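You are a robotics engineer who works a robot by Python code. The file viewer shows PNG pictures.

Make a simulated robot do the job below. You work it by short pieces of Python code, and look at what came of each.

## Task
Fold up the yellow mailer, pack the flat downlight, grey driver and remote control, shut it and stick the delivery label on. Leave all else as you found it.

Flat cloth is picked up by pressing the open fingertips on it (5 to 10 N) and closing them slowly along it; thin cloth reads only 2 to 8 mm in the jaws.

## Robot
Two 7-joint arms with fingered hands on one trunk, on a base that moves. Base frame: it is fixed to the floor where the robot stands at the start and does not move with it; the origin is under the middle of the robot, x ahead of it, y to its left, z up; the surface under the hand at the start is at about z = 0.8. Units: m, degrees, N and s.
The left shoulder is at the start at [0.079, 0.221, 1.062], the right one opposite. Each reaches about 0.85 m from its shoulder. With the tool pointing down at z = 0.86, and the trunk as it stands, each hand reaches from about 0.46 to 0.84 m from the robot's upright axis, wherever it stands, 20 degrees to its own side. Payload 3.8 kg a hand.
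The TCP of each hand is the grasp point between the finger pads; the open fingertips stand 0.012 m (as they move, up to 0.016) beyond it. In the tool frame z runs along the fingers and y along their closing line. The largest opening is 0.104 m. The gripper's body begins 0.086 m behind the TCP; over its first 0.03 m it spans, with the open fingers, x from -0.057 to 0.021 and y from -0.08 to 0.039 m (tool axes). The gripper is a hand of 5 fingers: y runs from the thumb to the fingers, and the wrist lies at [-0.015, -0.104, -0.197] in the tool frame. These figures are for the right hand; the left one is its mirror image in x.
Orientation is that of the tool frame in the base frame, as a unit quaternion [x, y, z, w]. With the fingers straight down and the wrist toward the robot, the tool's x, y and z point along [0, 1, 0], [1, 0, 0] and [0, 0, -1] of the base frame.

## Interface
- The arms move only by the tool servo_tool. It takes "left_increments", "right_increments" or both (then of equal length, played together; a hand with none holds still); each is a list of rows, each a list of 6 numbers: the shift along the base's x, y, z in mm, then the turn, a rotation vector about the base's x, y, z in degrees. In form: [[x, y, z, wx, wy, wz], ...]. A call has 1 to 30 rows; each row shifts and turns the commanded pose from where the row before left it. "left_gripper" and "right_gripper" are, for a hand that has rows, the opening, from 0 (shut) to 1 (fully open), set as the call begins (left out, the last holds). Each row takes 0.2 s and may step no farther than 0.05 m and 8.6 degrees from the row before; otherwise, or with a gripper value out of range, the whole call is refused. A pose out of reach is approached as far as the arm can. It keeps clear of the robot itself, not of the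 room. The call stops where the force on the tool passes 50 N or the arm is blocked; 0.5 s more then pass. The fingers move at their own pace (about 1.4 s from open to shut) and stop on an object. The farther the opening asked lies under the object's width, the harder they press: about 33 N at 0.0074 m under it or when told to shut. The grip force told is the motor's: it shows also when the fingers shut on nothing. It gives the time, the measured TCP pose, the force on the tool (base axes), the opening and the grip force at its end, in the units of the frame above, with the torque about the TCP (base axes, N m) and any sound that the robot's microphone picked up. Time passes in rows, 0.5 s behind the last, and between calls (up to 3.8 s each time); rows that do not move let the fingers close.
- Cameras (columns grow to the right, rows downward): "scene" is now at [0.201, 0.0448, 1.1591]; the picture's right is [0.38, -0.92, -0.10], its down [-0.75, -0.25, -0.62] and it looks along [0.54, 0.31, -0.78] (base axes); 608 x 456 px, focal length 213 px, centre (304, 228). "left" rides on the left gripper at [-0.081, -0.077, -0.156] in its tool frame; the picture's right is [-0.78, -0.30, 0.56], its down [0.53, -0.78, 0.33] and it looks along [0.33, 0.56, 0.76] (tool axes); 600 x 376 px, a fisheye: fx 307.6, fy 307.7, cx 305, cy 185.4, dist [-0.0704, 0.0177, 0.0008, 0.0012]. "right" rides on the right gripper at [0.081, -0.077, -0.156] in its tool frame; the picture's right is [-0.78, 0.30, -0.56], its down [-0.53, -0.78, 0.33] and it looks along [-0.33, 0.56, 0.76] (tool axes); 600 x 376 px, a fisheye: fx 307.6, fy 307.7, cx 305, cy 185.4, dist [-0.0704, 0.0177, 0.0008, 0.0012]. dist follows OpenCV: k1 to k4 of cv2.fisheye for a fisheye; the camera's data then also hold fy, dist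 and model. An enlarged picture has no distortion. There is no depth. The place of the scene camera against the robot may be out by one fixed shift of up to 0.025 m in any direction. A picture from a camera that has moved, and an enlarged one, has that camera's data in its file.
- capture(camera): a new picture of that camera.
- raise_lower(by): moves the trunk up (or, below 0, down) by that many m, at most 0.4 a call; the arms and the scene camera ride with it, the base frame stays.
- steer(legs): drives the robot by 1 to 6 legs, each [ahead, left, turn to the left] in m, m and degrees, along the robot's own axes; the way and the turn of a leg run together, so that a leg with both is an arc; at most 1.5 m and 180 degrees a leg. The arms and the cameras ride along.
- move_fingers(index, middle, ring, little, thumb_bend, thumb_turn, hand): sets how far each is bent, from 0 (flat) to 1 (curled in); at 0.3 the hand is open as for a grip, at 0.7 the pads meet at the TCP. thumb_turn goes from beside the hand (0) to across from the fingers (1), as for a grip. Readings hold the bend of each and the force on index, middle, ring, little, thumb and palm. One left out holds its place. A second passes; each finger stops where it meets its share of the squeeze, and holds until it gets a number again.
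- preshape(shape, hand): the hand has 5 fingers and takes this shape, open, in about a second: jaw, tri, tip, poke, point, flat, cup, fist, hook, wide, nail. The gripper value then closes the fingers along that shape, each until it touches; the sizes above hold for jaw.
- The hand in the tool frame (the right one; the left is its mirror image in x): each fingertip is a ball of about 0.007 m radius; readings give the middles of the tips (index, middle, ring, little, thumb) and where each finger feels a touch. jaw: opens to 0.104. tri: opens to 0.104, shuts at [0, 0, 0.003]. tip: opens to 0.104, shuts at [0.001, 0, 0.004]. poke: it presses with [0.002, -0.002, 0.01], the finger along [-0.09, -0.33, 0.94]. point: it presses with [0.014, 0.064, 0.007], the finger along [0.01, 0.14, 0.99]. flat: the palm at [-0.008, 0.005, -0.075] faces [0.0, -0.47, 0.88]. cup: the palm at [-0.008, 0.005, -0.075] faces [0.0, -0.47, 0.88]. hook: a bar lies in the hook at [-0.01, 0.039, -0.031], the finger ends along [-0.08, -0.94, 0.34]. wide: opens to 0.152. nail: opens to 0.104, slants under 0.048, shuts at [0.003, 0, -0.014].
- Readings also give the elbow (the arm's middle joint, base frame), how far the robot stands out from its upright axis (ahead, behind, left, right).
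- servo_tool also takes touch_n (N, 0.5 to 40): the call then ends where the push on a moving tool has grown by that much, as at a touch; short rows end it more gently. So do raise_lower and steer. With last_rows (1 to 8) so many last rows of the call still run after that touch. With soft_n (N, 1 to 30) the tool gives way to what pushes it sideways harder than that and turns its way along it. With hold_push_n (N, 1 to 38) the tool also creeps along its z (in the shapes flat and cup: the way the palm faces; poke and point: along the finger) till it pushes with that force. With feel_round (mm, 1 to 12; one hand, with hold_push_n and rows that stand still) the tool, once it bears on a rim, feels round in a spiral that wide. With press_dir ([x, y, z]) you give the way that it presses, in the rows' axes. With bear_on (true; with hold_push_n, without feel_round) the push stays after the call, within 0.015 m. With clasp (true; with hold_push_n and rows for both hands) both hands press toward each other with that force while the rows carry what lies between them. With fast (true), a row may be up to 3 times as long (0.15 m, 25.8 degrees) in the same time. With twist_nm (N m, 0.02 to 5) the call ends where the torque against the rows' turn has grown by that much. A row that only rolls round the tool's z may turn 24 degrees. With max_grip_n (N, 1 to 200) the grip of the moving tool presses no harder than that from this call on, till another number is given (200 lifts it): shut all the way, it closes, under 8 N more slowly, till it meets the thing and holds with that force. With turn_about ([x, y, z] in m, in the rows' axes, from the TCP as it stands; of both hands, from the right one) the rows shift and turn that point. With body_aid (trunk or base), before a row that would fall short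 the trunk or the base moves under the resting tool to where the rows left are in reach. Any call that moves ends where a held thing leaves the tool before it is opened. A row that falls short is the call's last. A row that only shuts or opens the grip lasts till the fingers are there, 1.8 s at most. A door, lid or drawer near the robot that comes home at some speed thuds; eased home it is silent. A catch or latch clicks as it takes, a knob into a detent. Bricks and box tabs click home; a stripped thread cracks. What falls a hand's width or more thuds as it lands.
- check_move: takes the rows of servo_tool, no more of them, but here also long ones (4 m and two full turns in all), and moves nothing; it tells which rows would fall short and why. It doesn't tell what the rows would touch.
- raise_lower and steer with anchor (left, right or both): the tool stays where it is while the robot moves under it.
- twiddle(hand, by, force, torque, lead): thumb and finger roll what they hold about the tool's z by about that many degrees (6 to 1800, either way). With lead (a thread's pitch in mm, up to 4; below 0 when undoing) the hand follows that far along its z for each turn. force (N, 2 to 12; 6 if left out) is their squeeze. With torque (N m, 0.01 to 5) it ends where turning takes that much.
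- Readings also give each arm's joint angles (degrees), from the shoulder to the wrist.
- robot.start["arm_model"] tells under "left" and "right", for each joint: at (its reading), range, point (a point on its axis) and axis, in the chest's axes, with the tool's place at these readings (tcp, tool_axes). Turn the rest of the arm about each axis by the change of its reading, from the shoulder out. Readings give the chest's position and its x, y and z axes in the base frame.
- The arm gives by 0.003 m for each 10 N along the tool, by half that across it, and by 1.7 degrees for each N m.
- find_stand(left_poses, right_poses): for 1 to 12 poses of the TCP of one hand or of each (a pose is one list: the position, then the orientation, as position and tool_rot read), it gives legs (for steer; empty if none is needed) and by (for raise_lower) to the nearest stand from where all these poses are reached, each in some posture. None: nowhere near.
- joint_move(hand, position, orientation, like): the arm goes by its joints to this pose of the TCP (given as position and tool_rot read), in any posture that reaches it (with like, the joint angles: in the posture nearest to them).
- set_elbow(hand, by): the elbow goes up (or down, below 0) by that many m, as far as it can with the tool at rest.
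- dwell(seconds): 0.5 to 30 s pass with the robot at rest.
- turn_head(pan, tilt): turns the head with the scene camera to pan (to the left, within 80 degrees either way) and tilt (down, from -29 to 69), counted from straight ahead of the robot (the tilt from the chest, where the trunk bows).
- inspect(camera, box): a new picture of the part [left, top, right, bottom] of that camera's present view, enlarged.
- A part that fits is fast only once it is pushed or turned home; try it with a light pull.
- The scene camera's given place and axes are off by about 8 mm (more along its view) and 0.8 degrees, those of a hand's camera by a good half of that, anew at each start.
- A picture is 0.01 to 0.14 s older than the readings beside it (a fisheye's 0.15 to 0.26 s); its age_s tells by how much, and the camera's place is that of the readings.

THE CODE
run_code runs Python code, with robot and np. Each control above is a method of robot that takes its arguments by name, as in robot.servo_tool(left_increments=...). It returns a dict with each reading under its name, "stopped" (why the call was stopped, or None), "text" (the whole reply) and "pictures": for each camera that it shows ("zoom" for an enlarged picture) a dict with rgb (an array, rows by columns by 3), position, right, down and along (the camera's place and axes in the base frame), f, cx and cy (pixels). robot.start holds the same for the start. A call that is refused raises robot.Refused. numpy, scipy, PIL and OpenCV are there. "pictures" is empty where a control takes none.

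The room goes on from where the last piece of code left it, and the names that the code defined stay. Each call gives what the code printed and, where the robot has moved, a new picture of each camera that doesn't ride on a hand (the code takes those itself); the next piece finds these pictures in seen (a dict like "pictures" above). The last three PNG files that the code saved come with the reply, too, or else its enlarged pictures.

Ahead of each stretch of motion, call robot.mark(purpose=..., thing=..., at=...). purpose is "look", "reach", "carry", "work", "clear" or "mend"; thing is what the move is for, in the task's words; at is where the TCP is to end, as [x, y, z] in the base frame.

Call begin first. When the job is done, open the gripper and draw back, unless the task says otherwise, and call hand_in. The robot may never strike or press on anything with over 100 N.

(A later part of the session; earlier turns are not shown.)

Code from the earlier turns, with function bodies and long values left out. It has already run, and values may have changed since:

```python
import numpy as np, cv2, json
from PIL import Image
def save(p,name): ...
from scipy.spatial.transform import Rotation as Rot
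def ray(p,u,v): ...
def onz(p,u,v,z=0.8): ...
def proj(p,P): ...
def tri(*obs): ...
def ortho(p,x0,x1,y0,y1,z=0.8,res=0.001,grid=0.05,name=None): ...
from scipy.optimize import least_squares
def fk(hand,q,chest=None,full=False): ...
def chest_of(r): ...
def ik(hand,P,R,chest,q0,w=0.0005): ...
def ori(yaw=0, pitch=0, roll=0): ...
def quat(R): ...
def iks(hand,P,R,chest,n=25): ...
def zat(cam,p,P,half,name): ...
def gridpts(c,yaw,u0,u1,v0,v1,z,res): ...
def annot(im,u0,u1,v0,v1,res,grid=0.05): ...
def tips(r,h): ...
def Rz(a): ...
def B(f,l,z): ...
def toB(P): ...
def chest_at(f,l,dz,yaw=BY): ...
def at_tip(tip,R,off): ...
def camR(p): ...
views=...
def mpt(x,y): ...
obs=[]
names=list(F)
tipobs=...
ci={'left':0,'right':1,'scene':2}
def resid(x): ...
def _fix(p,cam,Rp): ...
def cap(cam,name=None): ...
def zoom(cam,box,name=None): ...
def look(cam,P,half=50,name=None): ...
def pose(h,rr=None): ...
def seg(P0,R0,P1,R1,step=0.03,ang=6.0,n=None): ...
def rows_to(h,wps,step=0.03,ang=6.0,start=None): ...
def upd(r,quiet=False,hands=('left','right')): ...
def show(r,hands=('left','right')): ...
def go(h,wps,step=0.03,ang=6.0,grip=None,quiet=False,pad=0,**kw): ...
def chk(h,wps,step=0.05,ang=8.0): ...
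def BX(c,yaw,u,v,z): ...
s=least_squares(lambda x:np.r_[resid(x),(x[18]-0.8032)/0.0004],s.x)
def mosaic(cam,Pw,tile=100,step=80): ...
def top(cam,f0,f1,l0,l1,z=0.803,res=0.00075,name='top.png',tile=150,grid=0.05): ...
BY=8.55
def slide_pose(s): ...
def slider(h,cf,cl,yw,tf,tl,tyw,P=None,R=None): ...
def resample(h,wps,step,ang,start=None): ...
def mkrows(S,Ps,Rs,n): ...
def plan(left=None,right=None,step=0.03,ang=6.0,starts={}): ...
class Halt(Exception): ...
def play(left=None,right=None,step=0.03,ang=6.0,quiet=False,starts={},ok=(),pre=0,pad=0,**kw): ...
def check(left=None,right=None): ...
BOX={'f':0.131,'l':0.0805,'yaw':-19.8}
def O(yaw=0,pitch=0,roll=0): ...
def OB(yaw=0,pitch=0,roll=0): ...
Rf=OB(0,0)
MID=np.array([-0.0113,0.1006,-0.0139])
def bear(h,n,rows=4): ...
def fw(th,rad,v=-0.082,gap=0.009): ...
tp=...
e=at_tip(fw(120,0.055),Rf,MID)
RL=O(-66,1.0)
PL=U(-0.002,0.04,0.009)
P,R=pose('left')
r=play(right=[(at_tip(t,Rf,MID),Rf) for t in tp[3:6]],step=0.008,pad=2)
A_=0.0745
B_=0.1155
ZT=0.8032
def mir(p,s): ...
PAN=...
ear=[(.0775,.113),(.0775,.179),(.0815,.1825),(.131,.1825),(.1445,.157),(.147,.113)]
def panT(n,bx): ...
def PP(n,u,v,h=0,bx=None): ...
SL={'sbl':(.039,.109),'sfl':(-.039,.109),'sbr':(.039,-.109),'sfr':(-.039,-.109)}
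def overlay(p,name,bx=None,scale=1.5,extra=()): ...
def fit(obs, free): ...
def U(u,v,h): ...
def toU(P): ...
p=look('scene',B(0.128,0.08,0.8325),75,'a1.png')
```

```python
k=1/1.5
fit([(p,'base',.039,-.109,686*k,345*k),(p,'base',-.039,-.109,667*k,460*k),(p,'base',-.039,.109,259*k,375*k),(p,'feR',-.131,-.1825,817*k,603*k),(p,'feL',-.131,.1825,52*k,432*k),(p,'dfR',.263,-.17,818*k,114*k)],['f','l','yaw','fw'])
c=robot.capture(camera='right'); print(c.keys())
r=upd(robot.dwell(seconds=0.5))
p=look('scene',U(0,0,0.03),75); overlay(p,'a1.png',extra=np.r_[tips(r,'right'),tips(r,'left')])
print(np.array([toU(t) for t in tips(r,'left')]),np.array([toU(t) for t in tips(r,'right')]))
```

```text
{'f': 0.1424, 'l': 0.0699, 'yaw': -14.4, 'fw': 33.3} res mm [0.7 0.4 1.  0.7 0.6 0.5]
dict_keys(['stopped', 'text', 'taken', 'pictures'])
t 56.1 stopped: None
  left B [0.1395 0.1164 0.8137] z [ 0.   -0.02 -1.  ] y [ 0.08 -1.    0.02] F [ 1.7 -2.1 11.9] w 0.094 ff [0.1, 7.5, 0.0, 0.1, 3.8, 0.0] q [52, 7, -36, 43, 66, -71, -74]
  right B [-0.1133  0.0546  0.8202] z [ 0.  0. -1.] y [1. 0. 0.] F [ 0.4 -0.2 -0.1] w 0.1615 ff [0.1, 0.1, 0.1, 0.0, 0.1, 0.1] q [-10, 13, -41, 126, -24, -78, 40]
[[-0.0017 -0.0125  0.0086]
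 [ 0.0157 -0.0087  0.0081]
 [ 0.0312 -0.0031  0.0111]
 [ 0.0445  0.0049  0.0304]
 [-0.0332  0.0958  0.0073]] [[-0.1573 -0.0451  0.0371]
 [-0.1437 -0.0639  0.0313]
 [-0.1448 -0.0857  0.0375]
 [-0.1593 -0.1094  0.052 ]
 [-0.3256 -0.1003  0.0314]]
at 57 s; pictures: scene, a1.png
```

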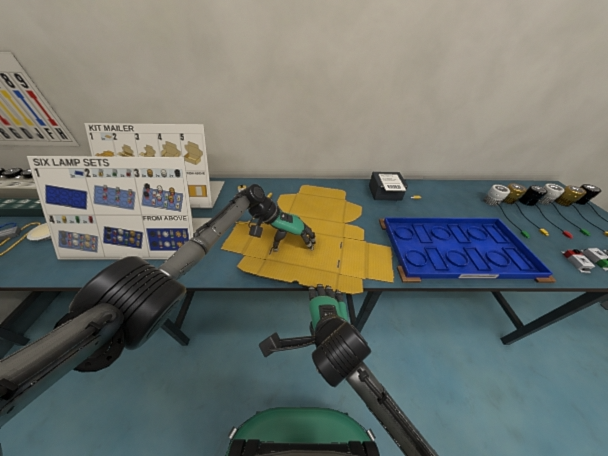

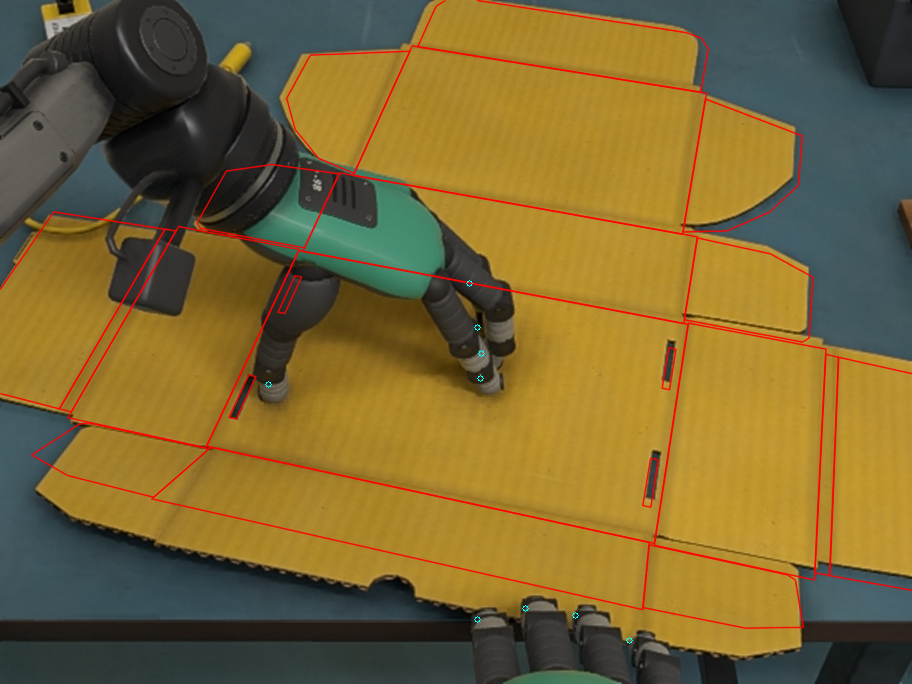

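```python
TR=tips(r,'right'); TL=tips(r,'left'); r1=r
def mark(p,X,name,scale=1):
    im=np.ascontiguousarray(p['rgb'].copy())
    for x in np.atleast_2d(X): cv2.circle(im,tuple(int(round(a)) for a in proj(p,x)[0]),2,(0,255,255),1)
    Image.fromarray(im).save(name); print(proj(p,X).round(0).tolist())
pa=look('scene',TR[1],25); mark(pa,TR[:4],'a1.png')
pb=look('scene',(TL[0]+TL[4])/2,30); mark(pb,TL,'a2.png')
pc=cap('left'); pc=zoom('left',[220,110,440,350]); mark(pc,TL,'a3.png')
```

```text
[[213.0, 254.0], [309.0, 233.0], [410.0, 245.0], [517.0, 296.0]]
[[487.0, 233.0], [488.0, 192.0], [482.0, 149.0], [469.0, 75.0], [133.0, 243.0]]
[[183.0, 128.0], [146.0, 151.0], [108.0, 172.0], [41.0, 182.0], [272.0, 457.0]]
at 60 s; pictures: a1.png, a2.png, a3.png
```

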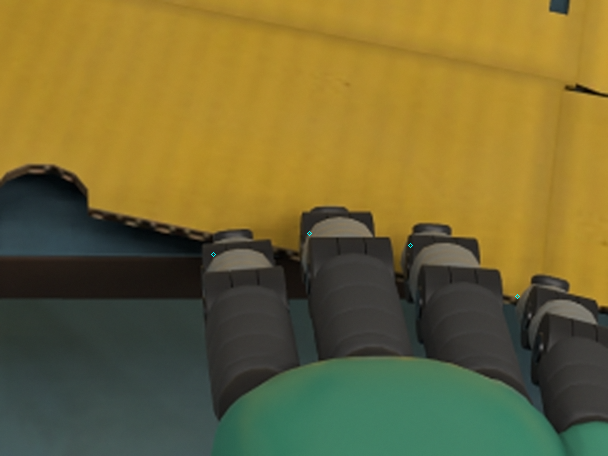

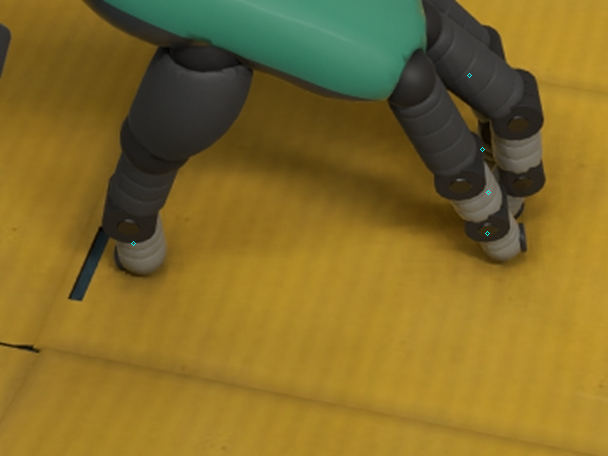

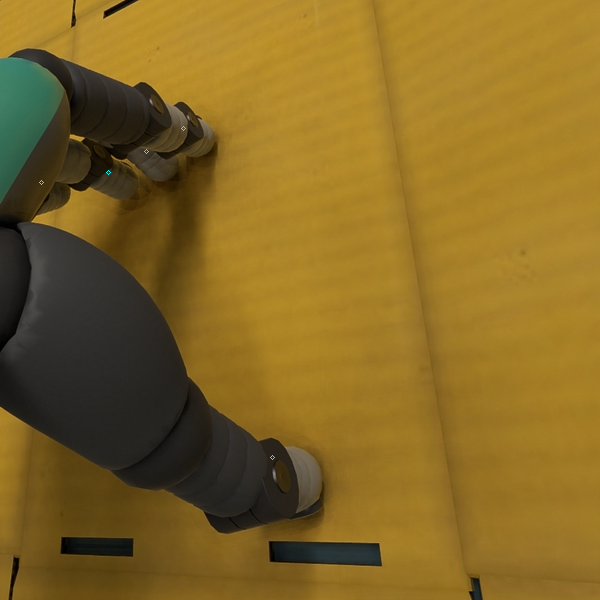

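```python
def rawobs(p,a,b):
    q=dict(p); q.update(p['raw']); o,d=ray(q,a+.5,b+.5); return (p['cam'],o,p['Rp'],d)
TIPO=[(TR[i],rawobs(pa,*xy)) for i,xy in enumerate([(234,258),(330,235),(432,250),(550,302)])]
TIPO+=[(TL[0],rawobs(pb,503,243)),(TL[4],rawobs(pb,141,254)),(TL[0],rawobs(pc,198,138)),(TL[1],rawobs(pc,158,160)),(TL[4],rawobs(pc,292,481))]
TIPO+=[(X,(views[i][0],views[i][1],views[i][2],d)) for X,i,d in tipobs]
SH=[(0,rawobs(pc,325,553.5)),(0,rawobs(pb,88,264))]
def one(cal,X,ob,s):
    c,o,R,d=ob; k=cal[ci[c]]; d=d/np.linalg.norm(d); o2=o+R@k[:3]; d2=R@Rot.from_rotvec(k[3:]).as_matrix()@R.T@d
    w=X-o2; return (w-d2*(w@d2))/s
nf=len(names)
def resid2(x):
    cal=x[:18].reshape(3,6); z=x[18]; XY=x[19:19+2*nf].reshape(-1,2); od=x[19+2*nf:22+2*nf]; X2=x[22+2*nf:].reshape(-1,2); out=[]
    for k,i,d,s_ in obs:
        X=np.r_[XY[k],z]
        if i in (0,1,4): X=Rz(od[2])@X+np.r_[od[:2],0]
        out.append(one(cal,X,(*views[i],d),s_*1.5))
    for X,ob in TIPO: out.append(one(cal,X,ob,0.0007))
    for k,ob in SH: out.append(one(cal,np.r_[X2[k],z],ob,0.0005))
    out.append((cal/np.array([[.004]*3+[.007]*3]*2+[[.012]*3+[.012]*3])).ravel()); out.append(od/[0.004,0.004,0.3]); out.append([(z-0.8032)/0.0004])
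    return np.concatenate(out)
s2=least_squares(resid2,np.r_[s.x,0,0,0,PP('base',-.039,.109)[:2]],x_scale=1e-3)
cal=s2.x[:18].reshape(3,6); print(cal[:,:3],np.degrees(cal[:,3:]),s2.x[18],s2.x[19+2*nf:22+2*nf],np.sqrt(np.mean(s2.fun**2)))
print((s2.fun[len(obs)*3:len(obs)*3+3*len(TIPO)].reshape(-1,3)*0.7).round(1))
XY=dict(zip(names,s2.x[19:19+2*nf].reshape(-1,2))); print(np.linalg.norm(XY['sbl']-XY['sbr']),np.linalg.norm(XY['fwl']-XY['fwr']),np.linalg.norm(XY['sbl']-XY['sfl']))
```

```text
[[ 0.0003 -0.0007 -0.0053]
 [ 0.0043 -0.0033  0.0044]
 [-0.0064  0.0055 -0.0028]] [[ 0.2152  0.469  -0.5056]
 [-0.4251  0.0002 -0.2512]
 [ 0.5105  0.0249 -0.724 ]] 0.8037851750588774 [ 0.0037 -0.0027  0.1022] 0.6078404573149008
[[-0.9 -0.1 -0.6]
 [-1.  -0.1 -0.6]
 [-0.4  0.2 -0.3]
 [-0.3  2.2 -0.4]
 [ 1.2  1.4  1.1]
 [ 1.1 -1.   0.6]
 [ 0.8  0.2  0.4]
 [ 0.3  0.5 -0.2]
 [-0.5 -1.2 -0.2]
 [ 0.3  0.4  0.2]
 [ 0.9 -0.1  0.9]
 [ 0.6  0.1  0.5]
 [-0.  -0.1  0. ]]
0.21891157508346532 0.22699583796294506 0.07814254855070836
at 60 s; pictures: none, as the robot has not moved
```

```python
CAL={'left':cal[0].copy(),'right':cal[1].copy(),'scene':cal[2].copy()}
top('scene',-0.06,0.52,-0.25,0.45,z=0.8015,tile=120,res=0.00075);
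p=look('scene',U(0,0,0.03),75,'a1.png')
cap('right','right.png');
```

```text
at 66 s; pictures: top.png, a1.png, right.png
```

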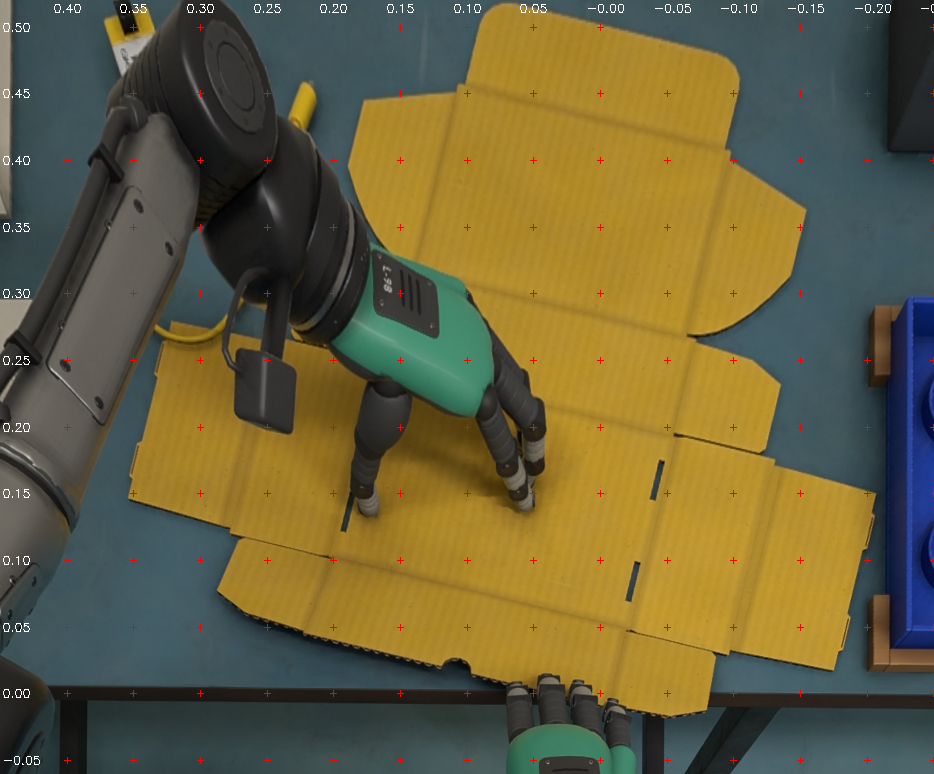

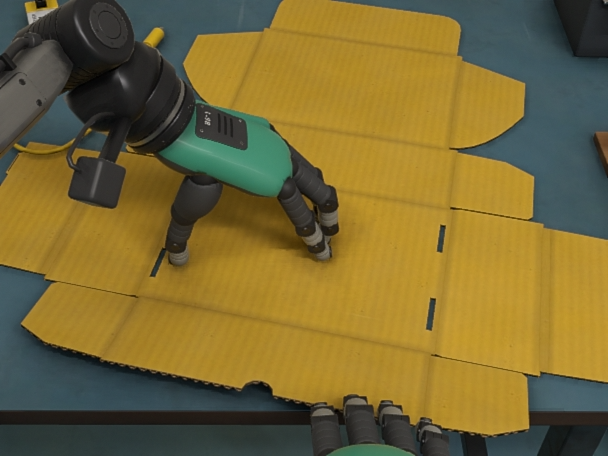

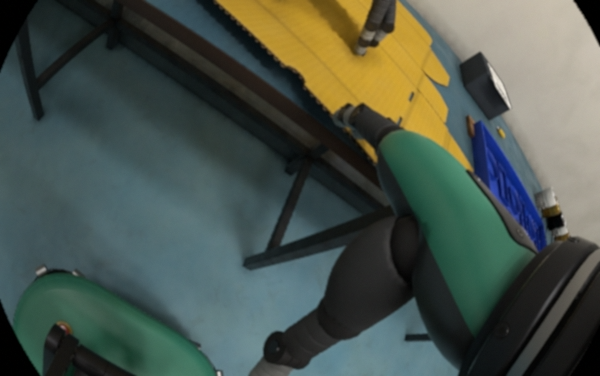

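```python
fit([(p,'base',.039,-.109,441.5,238.5),(p,'base',-.039,-.109,431.5,314),(p,'base',-.039,.109,157.5,263),(p,'feR',-.131,-.1825,529,428),(p,'feL',-.131,.1825,21,325),(p,'dfR',.263,-.17,525,84),(p,'fw',-.149,.113,101,357),(p,'dfL',.263,.17,197,35)],['f','l','yaw','fw'])
overlay(p,'a1.png',extra=np.r_[tips(r,'right'),tips(r,'left')])
print(np.array([toU(t) for t in tips(r,'left')]),np.array([toU(t) for t in tips(r,'right')]))
print([toB(PP('fw',-.149,v)) for v in (0.113,0,-0.05,-0.113)])
```

```text
{'f': 0.1457, 'l': 0.073, 'yaw': -13.6, 'fw': 17.6} res mm [0.6 0.8 1.3 0.3 0.8 1.2 0.9 0.9]
[[-0.0044 -0.0163  0.0086]
 [ 0.013  -0.0128  0.0081]
 [ 0.0286 -0.0074  0.0111]
 [ 0.042   0.0005  0.0304]
 [-0.0344  0.0924  0.0073]] [[-0.1605 -0.0467  0.0371]
 [-0.1471 -0.0657  0.0313]
 [-0.1485 -0.0875  0.0375]
 [-0.1634 -0.111   0.052 ]
 [-0.3295 -0.0996  0.0314]]
[array([0.0308, 0.217 , 0.8257]), array([0.0043, 0.1071, 0.8257]), array([-0.0074,  0.0585,  0.8257]), array([-0.0222, -0.0027,  0.8257])]
at 66 s; pictures: a1.png
```

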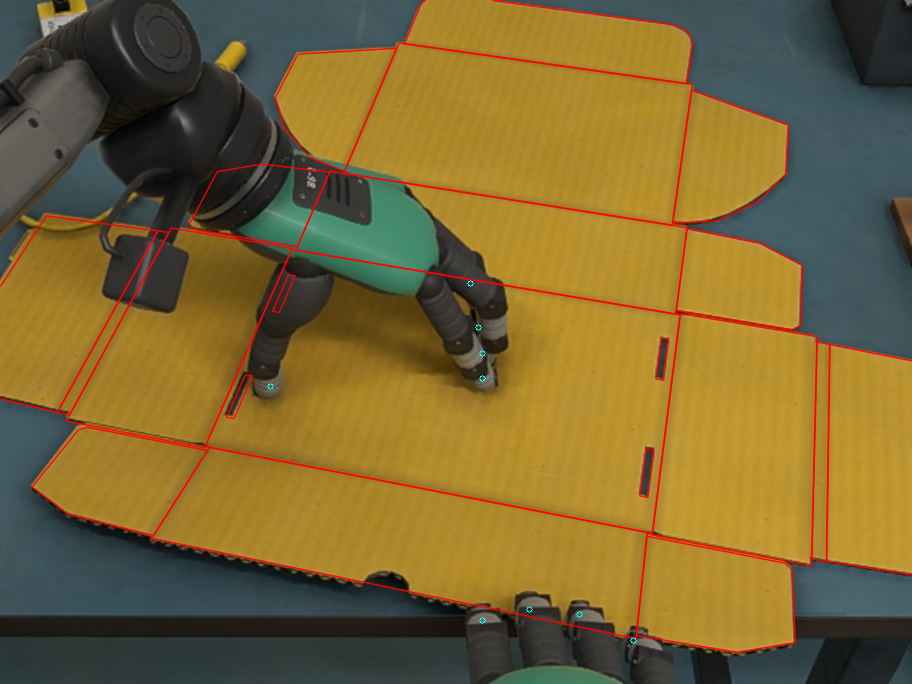

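```python
def fw(th,rad,v=0.035,gap=0.010):
    a=np.radians(th); return U(-A_-rad*np.cos(a)-gap*np.sin(a),v,rad*np.sin(a)-gap*np.cos(a))
Rf=OB(14,18)
RL=O(-78,1.5); PL=U(0.012,0.038,0.009)
print(np.array([toU(PL+RL@t) for t in r['left_fingertips']]))
P,R=pose('left'); wl=[(P+[0,0,0.012],R),(PL+[0,0,0.014],RL),(PL+[0,0,0.006],RL)]
wr0=[(at_tip(U(-0.172,-0.04,0.03),OB(4,5),MID),OB(4,5)),(at_tip(U(-0.175,0.03,0.012),Rf,MID),Rf),(at_tip(U(-0.155,0.035,0.0075),Rf,MID),Rf)]
tp=[U(-0.132,0.035,0.009)]+[fw(a,0.054) for a in (35,55,75,95,115)]
wr1=[(at_tip(t,Rf,MID),Rf) for t in tp]
for t in [U(-0.155,0.035,0.0075)]+tp[::2]: print(np.array([toU(at_tip(t,Rf,MID)+Rf@x) for x in r['right_fingertips']]).round(3).tolist())
check(wl,wr0); check(wl,wr0+wr1)
```

```text
[[ 0.0178 -0.02    0.0074]
 [ 0.0355 -0.0183  0.007 ]
 [ 0.0516 -0.0145  0.0099]
 [ 0.0657 -0.008   0.0292]
 [-0.0006  0.0913  0.0055]]
[[-0.174, 0.05, 0.01], [-0.155, 0.035, 0.007], [-0.153, 0.013, 0.011], [-0.164, -0.015, 0.019], [-0.316, -0.037, -0.049]]
[[-0.151, 0.05, 0.012], [-0.132, 0.035, 0.009], [-0.13, 0.013, 0.013], [-0.141, -0.015, 0.021], [-0.293, -0.037, -0.047]]
[[-0.132, 0.05, 0.041], [-0.114, 0.035, 0.038], [-0.111, 0.013, 0.042], [-0.123, -0.015, 0.05], [-0.275, -0.037, -0.018]]
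[[-0.098, 0.05, 0.058], [-0.08, 0.035, 0.055], [-0.077, 0.013, 0.059], [-0.089, -0.015, 0.066], [-0.241, -0.037, -0.002]]
left hand would fall short: row 4 (row 4: the arm is stretched; short by 0.009 m and 1.0 degrees; the last pose is in reach with the trunk moved by -0.1 m; with body_aid the robot looks for a place from which the rows are in reach)
left hand would fall short: row 5, 6 (row 5: the arm is stretched; short by 0.007 m and 1.0 degrees; the last pose is in reach with the trunk moved by -0.1 m; with body_aid the robot looks for a place from which the rows are in reach)
at 68 s; pictures: scene
```

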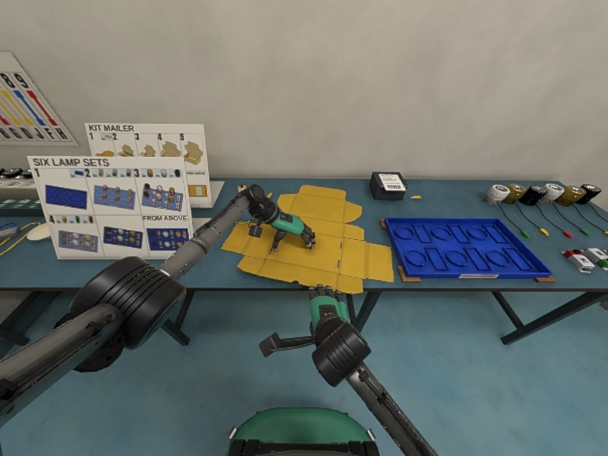

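```python
RL=O(-68,1.5); PL=U(0.006,0.038,0.009)
wl=[(P+[0,0,0.012],R),(PL+[0,0,0.013],RL),(PL+[0,0,0.007],RL)]
tp=[U(-0.132,0.035,0.009)]+[fw(a,rd) for a,rd in ((35,.054),(55,.053),(75,.052),(95,.051),(114,.05))]
wr1=[(at_tip(t,Rf,MID),Rf) for t in tp]
check(wl,wr0)
robot.mark(purpose='reach',thing='yellow mailer',at=wr0[-1][0].tolist())
r=play(left=wl,right=wr0,step=0.02,ang=4)
r=bear('left',20,7)
print(np.array([toU(t) for t in tips(r,'left')]),np.array([toU(t) for t in tips(r,'right')]))
```

```text
every row is in reach
t 72.0 stopped: None
  left B [0.1581 0.1108 0.8119] z [-0.   -0.02 -1.  ] y [ 0.15 -0.99  0.02] F [-2.2  0.8  3.9] w 0.1013 ff [0.0, 3.5, 0.0, 0.0, 0.5, 0.1] q [56, 3, -35, 34, 66, -68, -74]
  right B [-0.0859  0.1324  0.7663] z [ 0.3   0.08 -0.95] y [0.92 0.23 0.31] F [ 0.6 -0.6  0.3] w 0.1615 ff [0.0, 0.0, 0.0, 0.1, 0.1, 0.1] q [-7, 13, -51, 108, -40, -50, 52]
  > left joints allow a turn about the tool's z of: [0.0, -140.0]
  > right joints allow a turn about the tool's z of: [10.0, -290.0]
t 73.7 stopped: None
  left B [0.159  0.1115 0.8127] z [ 0.01 -0.03 -1.  ] y [ 0.14 -0.99  0.03] F [-4.8  3.9 19.7] w 0.1038 ff [0.0, 13.3, 0.0, 0.0, 6.3, 0.0] q [57, 2, -34, 32, 67, -68, -76]
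  > left joints allow a turn about the tool's z of: [0.0, -140.0]
[[ 0.0195 -0.0157  0.0084]
 [ 0.0363 -0.0106  0.0069]
 [ 0.0518 -0.0045  0.011 ]
 [ 0.0645  0.0045  0.0303]
 [-0.0184  0.0955  0.006 ]] [[-0.1726  0.0494  0.0103]
 [-0.154   0.0348  0.0073]
 [-0.1515  0.0125  0.0112]
 [-0.1635 -0.0154  0.0188]
 [-0.3153 -0.0372 -0.0491]]
at 74 s; pictures: scene
```

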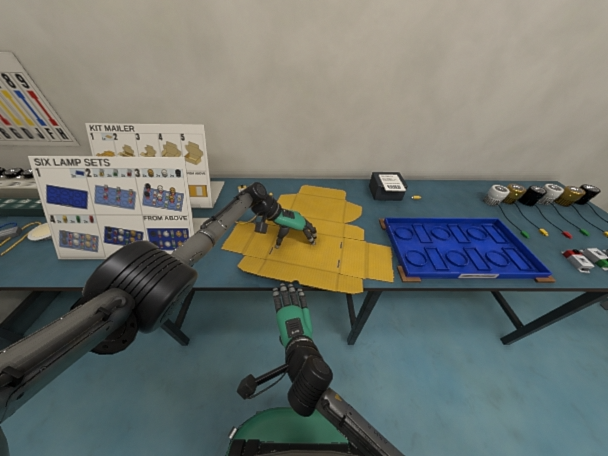

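```python
p=look('scene',U(0,0,0.03),75); overlay(p,'a1.png')
look('right',tips(r,'right')[0],70,'a2.png');
```

```text
at 74 s; pictures: a1.png, a2.png
```

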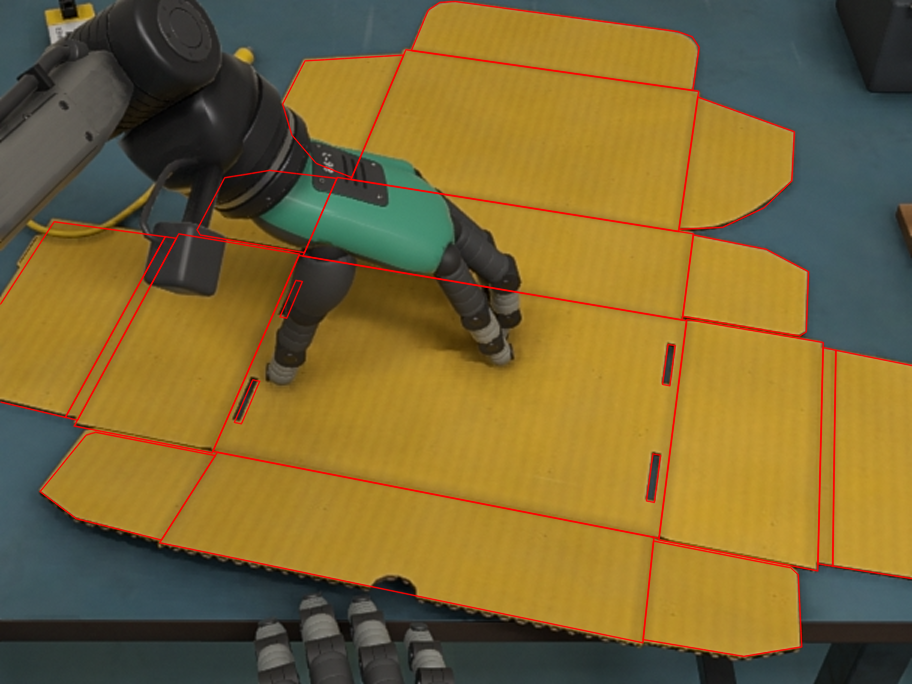

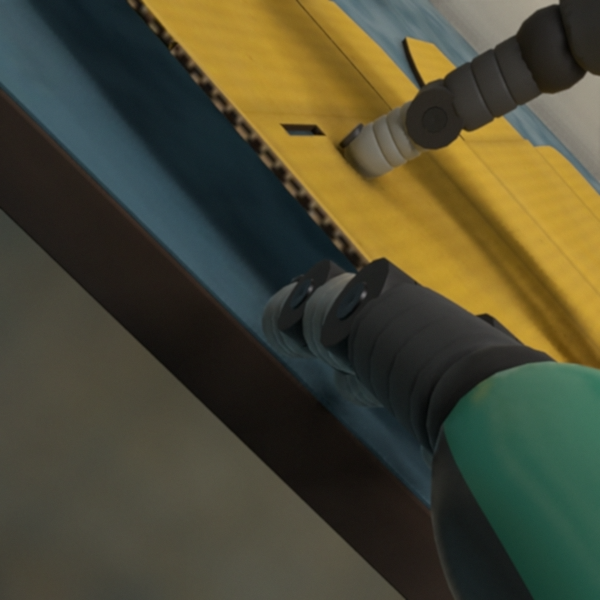

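```python
Rf=OB(8,18,8)
tp=[U(-0.152,0.035,0.0055),U(-0.138,0.035,0.006),U(-0.131,0.035,0.013)]+[fw(a,rd) for a,rd in ((38,.054),(56,.053),(75,.052),(95,.051),(115,.05))]
print(np.array([toU(at_tip(tp[0],Rf,MID)+Rf@x) for x in r['right_fingertips']]).round(4))
wr1=[(at_tip(t,Rf,MID),Rf,n) for t,n in zip(tp,(2,2,1,1,1,1,1,2))]
wr1+=[(wr1[-1][0],Rf,1),(at_tip(U(-0.11,0.02,0.05),Rf,MID),Rf,2)]
check(None,[w[:2] for w in wr1])
robot.mark(purpose='work',thing='yellow mailer',at=wr1[-2][0].tolist())
r=play(right=wr1); show(r,('left',))
p=look('scene',U(0,0,0.03),75); overlay(p,'a1.png'); cap('left','left.png');
```

```text
[[-0.1688  0.0509  0.0114]
 [-0.152   0.035   0.0055]
 [-0.1517  0.0123  0.0064]
 [-0.1662 -0.0151  0.0114]
 [-0.3228 -0.0129 -0.0489]]
every row is in reach
t 77.0 stopped: None
  right B [-0.0508  0.1216  0.8115] z [ 0.28  0.17 -0.94] y [0.95 0.09 0.3 ] F [-1.  -0.6  0.6] w 0.1615 ff [0.0, 0.7, 0.0, 0.0, 0.1, 0.1] q [-1, 15, -50, 112, -30, -55, 56]
  > right joints allow a turn about the tool's z of: [20.0, -90.0]
t 77.0 stopped: None
  left B [0.1618 0.1094 0.8119] z [ 0.01 -0.03 -1.  ] y [ 0.16 -0.99  0.03] F [ 1.7 -0.1 20.3] w 0.0969 ff [0.0, 12.2, 0.1, 0.0, 7.9, 0.0] q [58, 2, -34, 31, 66, -67, -76]
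  > right joints allow a turn about the tool's z of: [20.0, -90.0]
at 78 s; pictures: scene, a1.png, left.png
```

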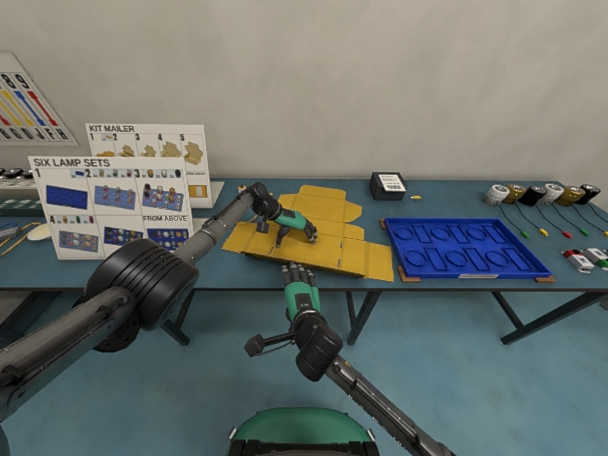

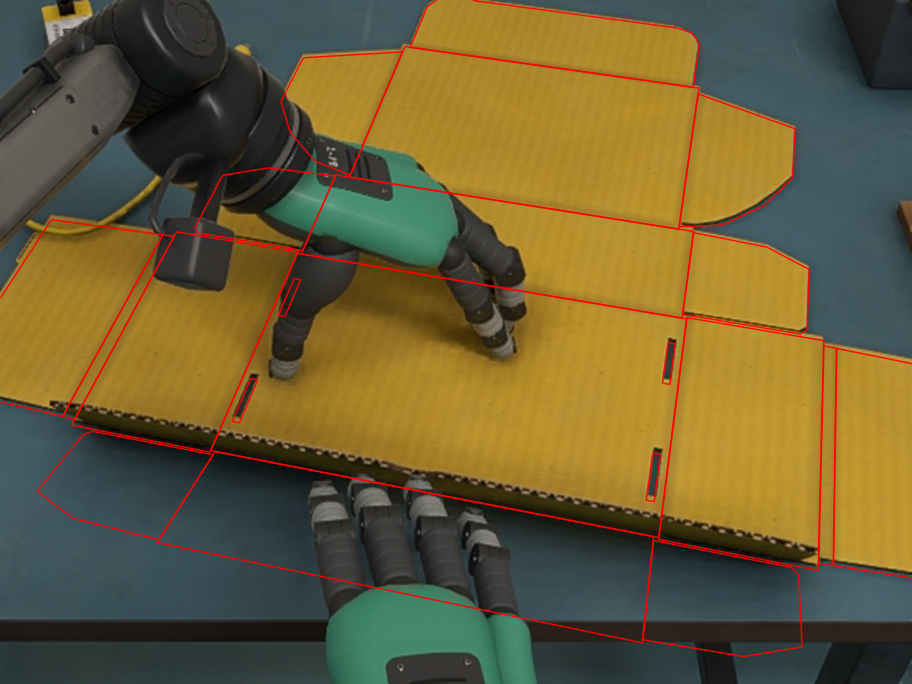

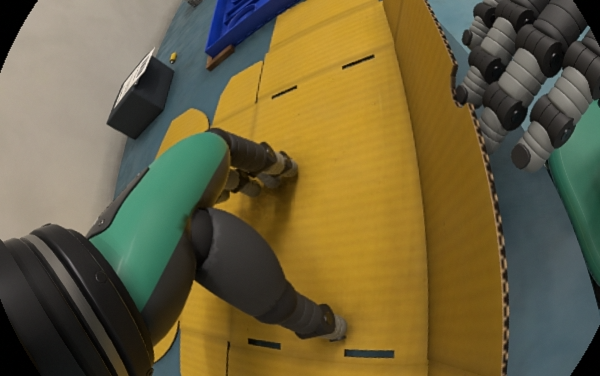

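```python
pl=cap('left'); pl=zoom('left',[330,0,600,270],'a2.png')
k=1/1.5
fit([(p,'base',.039,-.109,669.5*k,358*k),(p,'base',-.039,-.109,655*k,473*k),(p,'base',-.039,.109,245*k,396*k),(p,'feR',-.131,-.1825,818*k,549*k),(p,'feL',-.131,.1825,50*k,401*k),(p,'dfR',.263,-.17,794*k,126*k),(p,'dfL',.263,.17,302*k,56*k)],['f','l','yaw','fw'])
overlay(pl,'a2.png',extra=tips(r,'right')); print(np.array([toU(t) for t in tips(r,'right')]))
```

```text
{'f': 0.1475, 'l': 0.0722, 'yaw': -13.5, 'fw': 62.2} res mm [0.8 0.7 0.7 0.7 0.5 0.4 0.8]
[[-0.1297  0.0355  0.0561]
 [-0.1107  0.0158  0.0556]
 [-0.1127 -0.0032  0.0514]
 [-0.1272 -0.0305  0.0566]
 [-0.2839 -0.0285 -0.0034]]
at 80 s; pictures: a2.png
```

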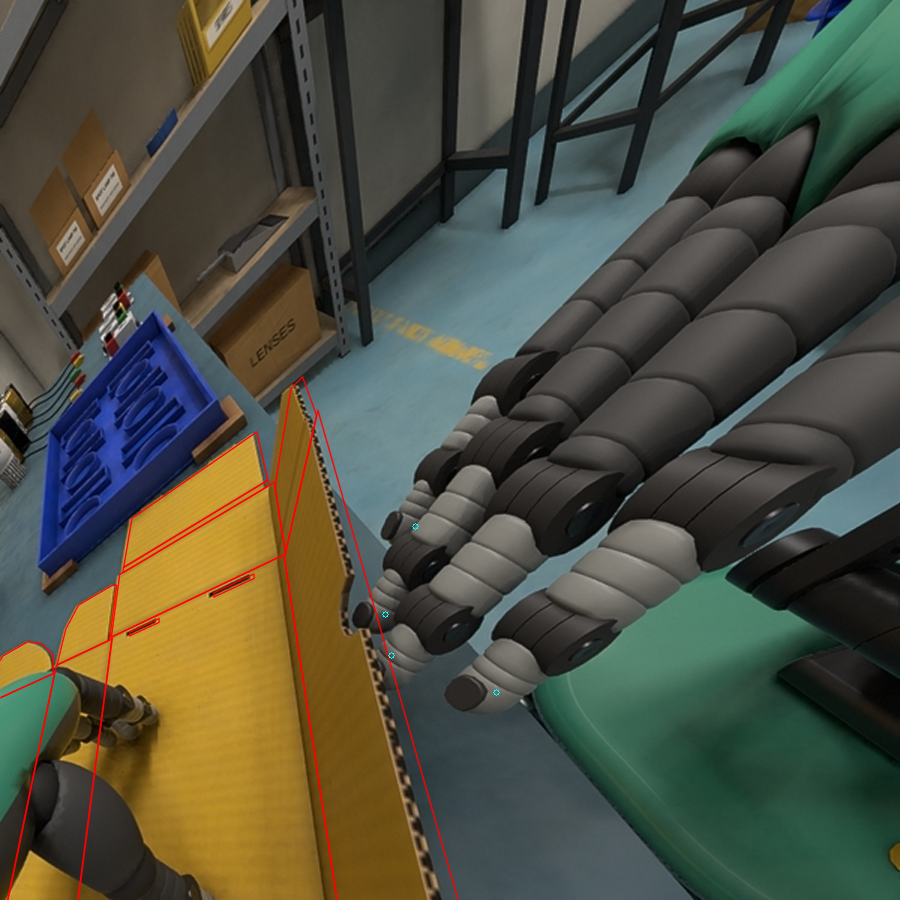

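```python
wr1=[(at_tip(t,Rf,MID),Rf,n) for t,n in ((fw(80,.052,.03),1),(fw(100,.051,.03),1),(fw(120,.05,.03),2))]
robot.mark(purpose='work',thing='yellow mailer',at=wr1[-1][0].tolist())
r=play(right=wr1,pad=2); print(np.array([toU(t) for t in tips(r,'right')]),r.get('right_touch'))
pk=cap('left'); pk=zoom('left',[280,20,560,300]); ps=look('scene',U(0,0,0.03),75)
for i in range(3):
    r=upd(robot.dwell(seconds=1.0),True); print(r['t'],(np.array(r['right_force'])@Rz(BY+BOX['yaw'])).round(2),r['right_finger forces'],toU(tips(r,'right')[1]))
pk2=cap('left'); pk2=zoom('left',[280,20,560,300])
r=play(right=[(at_tip(U(-0.135,0.0,0.045),Rf,MID),Rf,3)])
pk3=cap('left'); pk3=zoom('left',[280,20,560,300])
bx=dict(BOX); bx['fw']=115; overlay(pk,'a1.png',bx,1); overlay(pk2,'a2.png',bx,1); bx['fw']=70; overlay(pk3,'a3.png',bx,1)
```

```text
t 82.2 stopped: None
  right B [0.0056 0.1215 0.8123] z [ 0.3   0.18 -0.94] y [0.94 0.09 0.32] F [-2.4  1.4  2.5] w 0.1615 ff [0.1, 2.8, 0.1, 0.0, 0.0, 0.0] q [7, 13, -47, 105, -24, -52, 54]
  > right joints allow a turn about the tool's z of: [30.0, -70.0]
[[-0.0755  0.048   0.0583]
 [-0.06    0.0317  0.0506]
 [-0.0558  0.0074  0.0584]
 [-0.0729 -0.018   0.0578]
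 [-0.2288 -0.0154 -0.004 ]] [None, [-0.0147, 0.1068, -0.0097], None, None, None]
84.1 [-3.75 -0.72  0.7 ] [0.0, 3.9, 0.0, 0.0, 0.0, 0.1] [-0.0616  0.03    0.0439]
85.2 [-3.89 -0.23 -0.5 ] [0.0, 0.1, 2.7, 0.0, 0.0, 0.1] [-0.0615  0.0281  0.04  ]
86.4 [-2.39 -0.21  2.7 ] [0.0, 0.1, 2.9, 0.0, 0.0, 0.0] [-0.061   0.0311  0.0461]
t 88.5 stopped: None
  right B [-0.0732  0.1106  0.8038] z [ 0.28  0.17 -0.94] y [0.95 0.09 0.3 ] F [0.7 0.3 0.8] w 0.1615 ff [0.1, 0.1, 0.1, 0.0, 0.0, 0.1] q [-5, 19, -50, 116, -32, -54, 59]
  > right joints allow a turn about the tool's z of: [20.0, -90.0]
at 89 s; pictures: scene, a1.png, a2.png, a3.png
```

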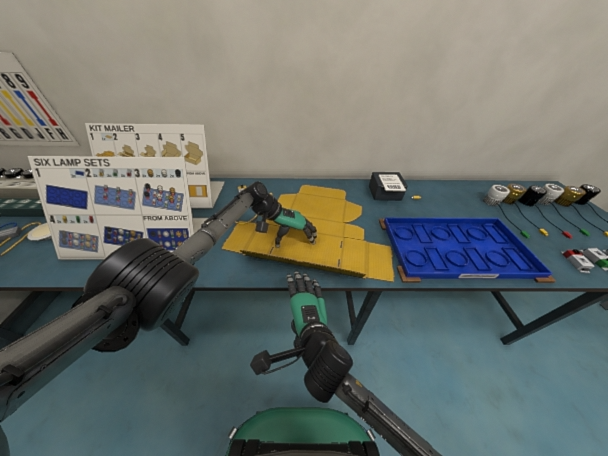

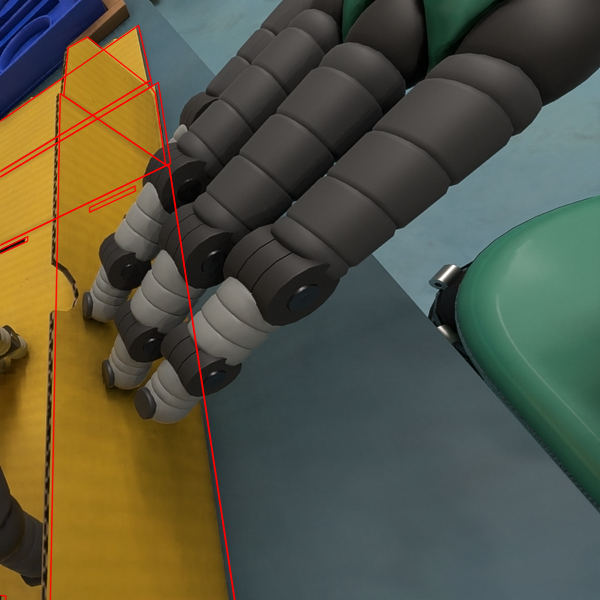

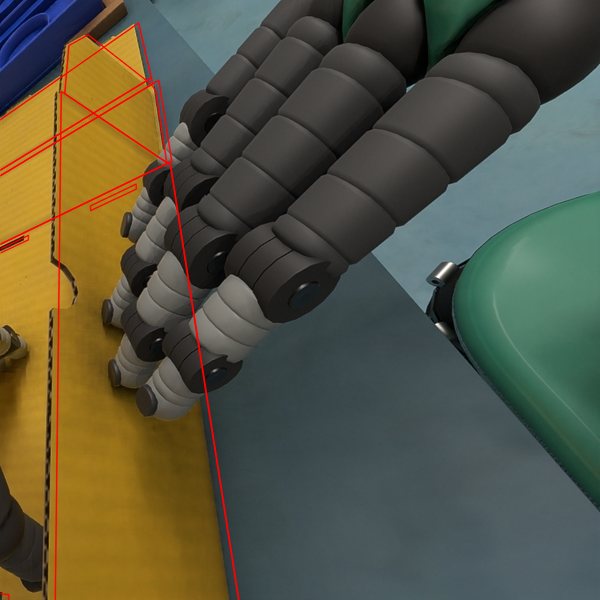

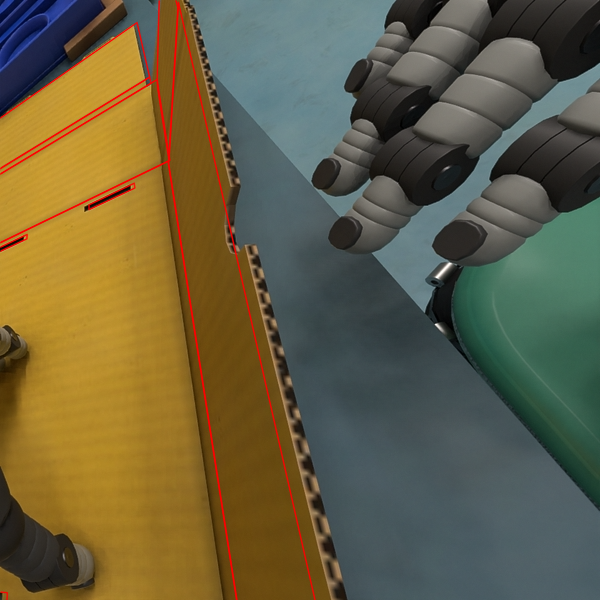

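```python
BOX['fw']=66
print(np.array(r['right_fingertips']))
MID=np.array(r['right_fingertips'][1])
Rf=O(30,0,8)
e0=at_tip(fw(62,0.052,0.015),Rf,MID); print(np.array([toU(e0+Rf@x) for x in r['right_fingertips']]))
check(None,[(e0,Rf)])
robot.mark(purpose='reach',thing='yellow mailer',at=e0.tolist())
r=play(right=[(e0,Rf)],step=0.02,ang=5)
r=upd(robot.steer(legs=[[0.095,0,0]],anchor='both')); print(r['robot x, y, heading'],toB([*r['robot x, y, heading'][:2],0]))
p=look('scene',U(0,0,0.03),85); overlay(p,'a1.png',extra=np.r_[tips(r,'right'),tips(r,'left')])
```

```text
[[ 0.0103  0.0922 -0.0197]
 [-0.0108  0.1008 -0.0135]
 [-0.0315  0.0936 -0.0197]
 [-0.0514  0.0741 -0.0347]
 [-0.0008 -0.0846 -0.0148]]
[[-0.1252  0.028   0.0503]
 [-0.1077  0.015   0.0412]
 [-0.1033 -0.0071  0.0445]
 [-0.1093 -0.0357  0.0566]
 [-0.2732 -0.0693  0.0439]]
every row is in reach
t 92.6 stopped: None
  right B [-0.055   0.0928  0.8314] z [-0.04  0.13 -0.99] y [ 0.96  0.29 -0.  ] F [-1.1  0.4 -1.3] w 0.1615 ff [0.0, 0.0, 0.2, 0.1, 0.0, 0.0] q [11, 21, -45, 117, 7, -71, 36]
  > right joints allow a turn about the tool's z of: [70.0, -220.0]
t 95.3 stopped: None
  left B [0.1605 0.1098 0.8116] z [ 0.01 -0.03 -1.  ] y [ 0.15 -0.99  0.03] F [ 5.   0.6 18.9] w 0.0952 ff [0.1, 12.3, 0.1, 0.0, 7.6, 0.0] q [35, 16, -36, 76, 61, -71, -56]
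  right B [-0.057   0.0924  0.8321] z [-0.04  0.14 -0.99] y [ 0.96  0.29 -0.  ] F [-0.8 -0.7  0.5] w 0.1615 ff [0.0, 0.0, 0.0, 0.0, 0.0, 0.0] q [-2, 27, -50, 131, -5, -73, 43]
[-0.0844, 0.038, 7.0] [-0.3413  0.0903  0.    ]
at 96 s; pictures: scene, a1.png
```

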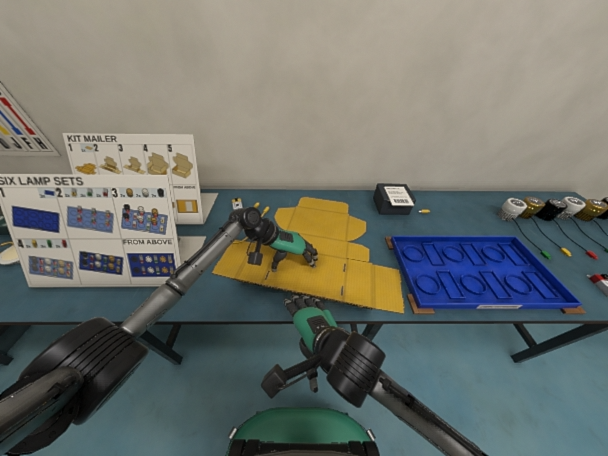

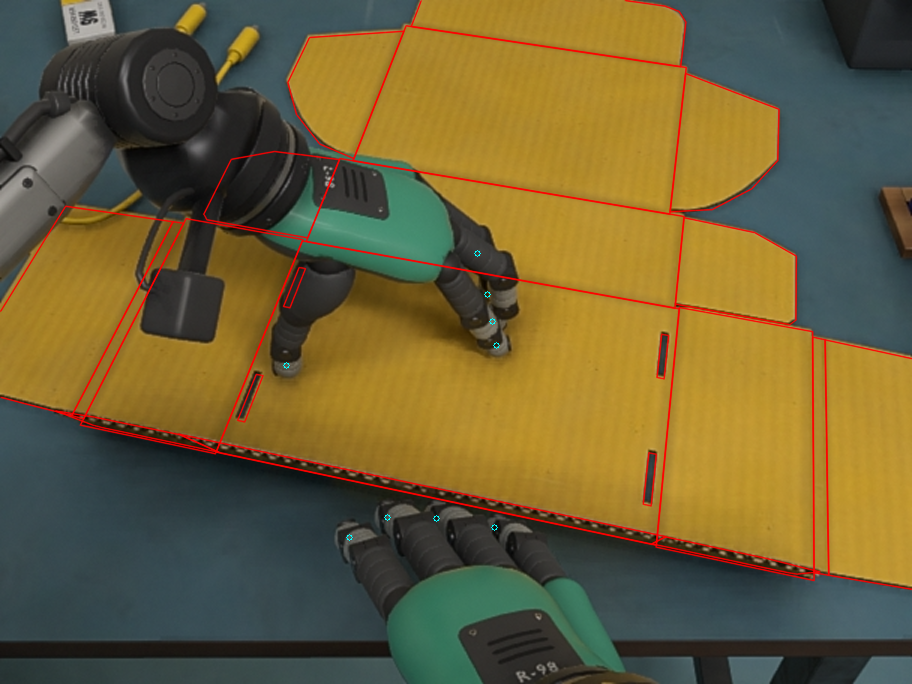

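```python
RING=np.array(r['right_fingertips'][2])
RL=O(-70,1.5); PL=U(0.039,0.036,0.009); P,R=pose('left')
robot.mark(purpose='reach',thing='yellow mailer',at=PL.tolist())
r=play(left=[(P+[0,0,0.012],R),(PL+[0,0,0.013],RL),(PL+[0,0,0.008],RL)],step=0.015,quiet=True)
r=bear('left',18,6); print(np.array([toU(t) for t in tips(r,'left')]))
tp=[(fw(a,0.049,-0.005),n) for a,n in ((70,1),(90,1),(110,1),(125,1),(140,1),(150,1),(156,1))]
wr1=[(at_tip(t,Rf,RING),Rf,n) for t,n in tp]
check(None,[w[:2] for w in wr1])
robot.mark(purpose='work',thing='yellow mailer',at=wr1[-1][0].tolist())
r=play(right=wr1); print(np.array([toU(t) for t in tips(r,'right')]),r.get('right_touch'))
p=look('scene',U(0,0,0.03),85); bx=dict(BOX); bx['fw']=152; overlay(p,'a1.png',bx)
pk=cap('left'); pk=zoom('left',[260,20,560,320]);overlay(pk,'a2.png',bx,1)
```

```text
t 99.0 stopped: None
  left B [0.1879 0.1011 0.8126] z [ 0.   -0.03 -1.  ] y [ 0.11 -0.99  0.03] F [-5.2  2.4 16.8] w 0.0979 ff [0.0, 13.5, 0.0, 0.1, 4.1, 0.1] q [42, 11, -36, 62, 64, -72, -63]
  > left joints allow a turn about the tool's z of: [30.0, -120.0]
[[ 0.0458 -0.0193  0.0082]
 [ 0.063  -0.0142  0.0081]
 [ 0.0786 -0.0094  0.0105]
 [ 0.0918 -0.001   0.0298]
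 [ 0.0126  0.0938  0.0066]]
every row is in reach
t 101.0 stopped: None
  right B [0.0132 0.0827 0.8236] z [-0.01  0.14 -0.99] y [0.96 0.29 0.03] F [-7.7 -1.4  7.3] w 0.1615 ff [0.0, 10.9, 2.2, 0.0, 0.1, 0.1] q [6, 24, -45, 121, 3, -68, 38]
  > right joints allow a turn about the tool's z of: [60.0, -230.0]
[[-0.058   0.032   0.0439]
 [-0.0427  0.0188  0.0354]
 [-0.0299 -0.0049  0.0441]
 [-0.0417 -0.0317  0.0499]
 [-0.2049 -0.0665  0.0326]] [None, [-0.0128, 0.1068, -0.0102], [-0.0399, 0.105, -0.0252], None, None]
at 101 s; pictures: scene, a1.png, a2.png
```

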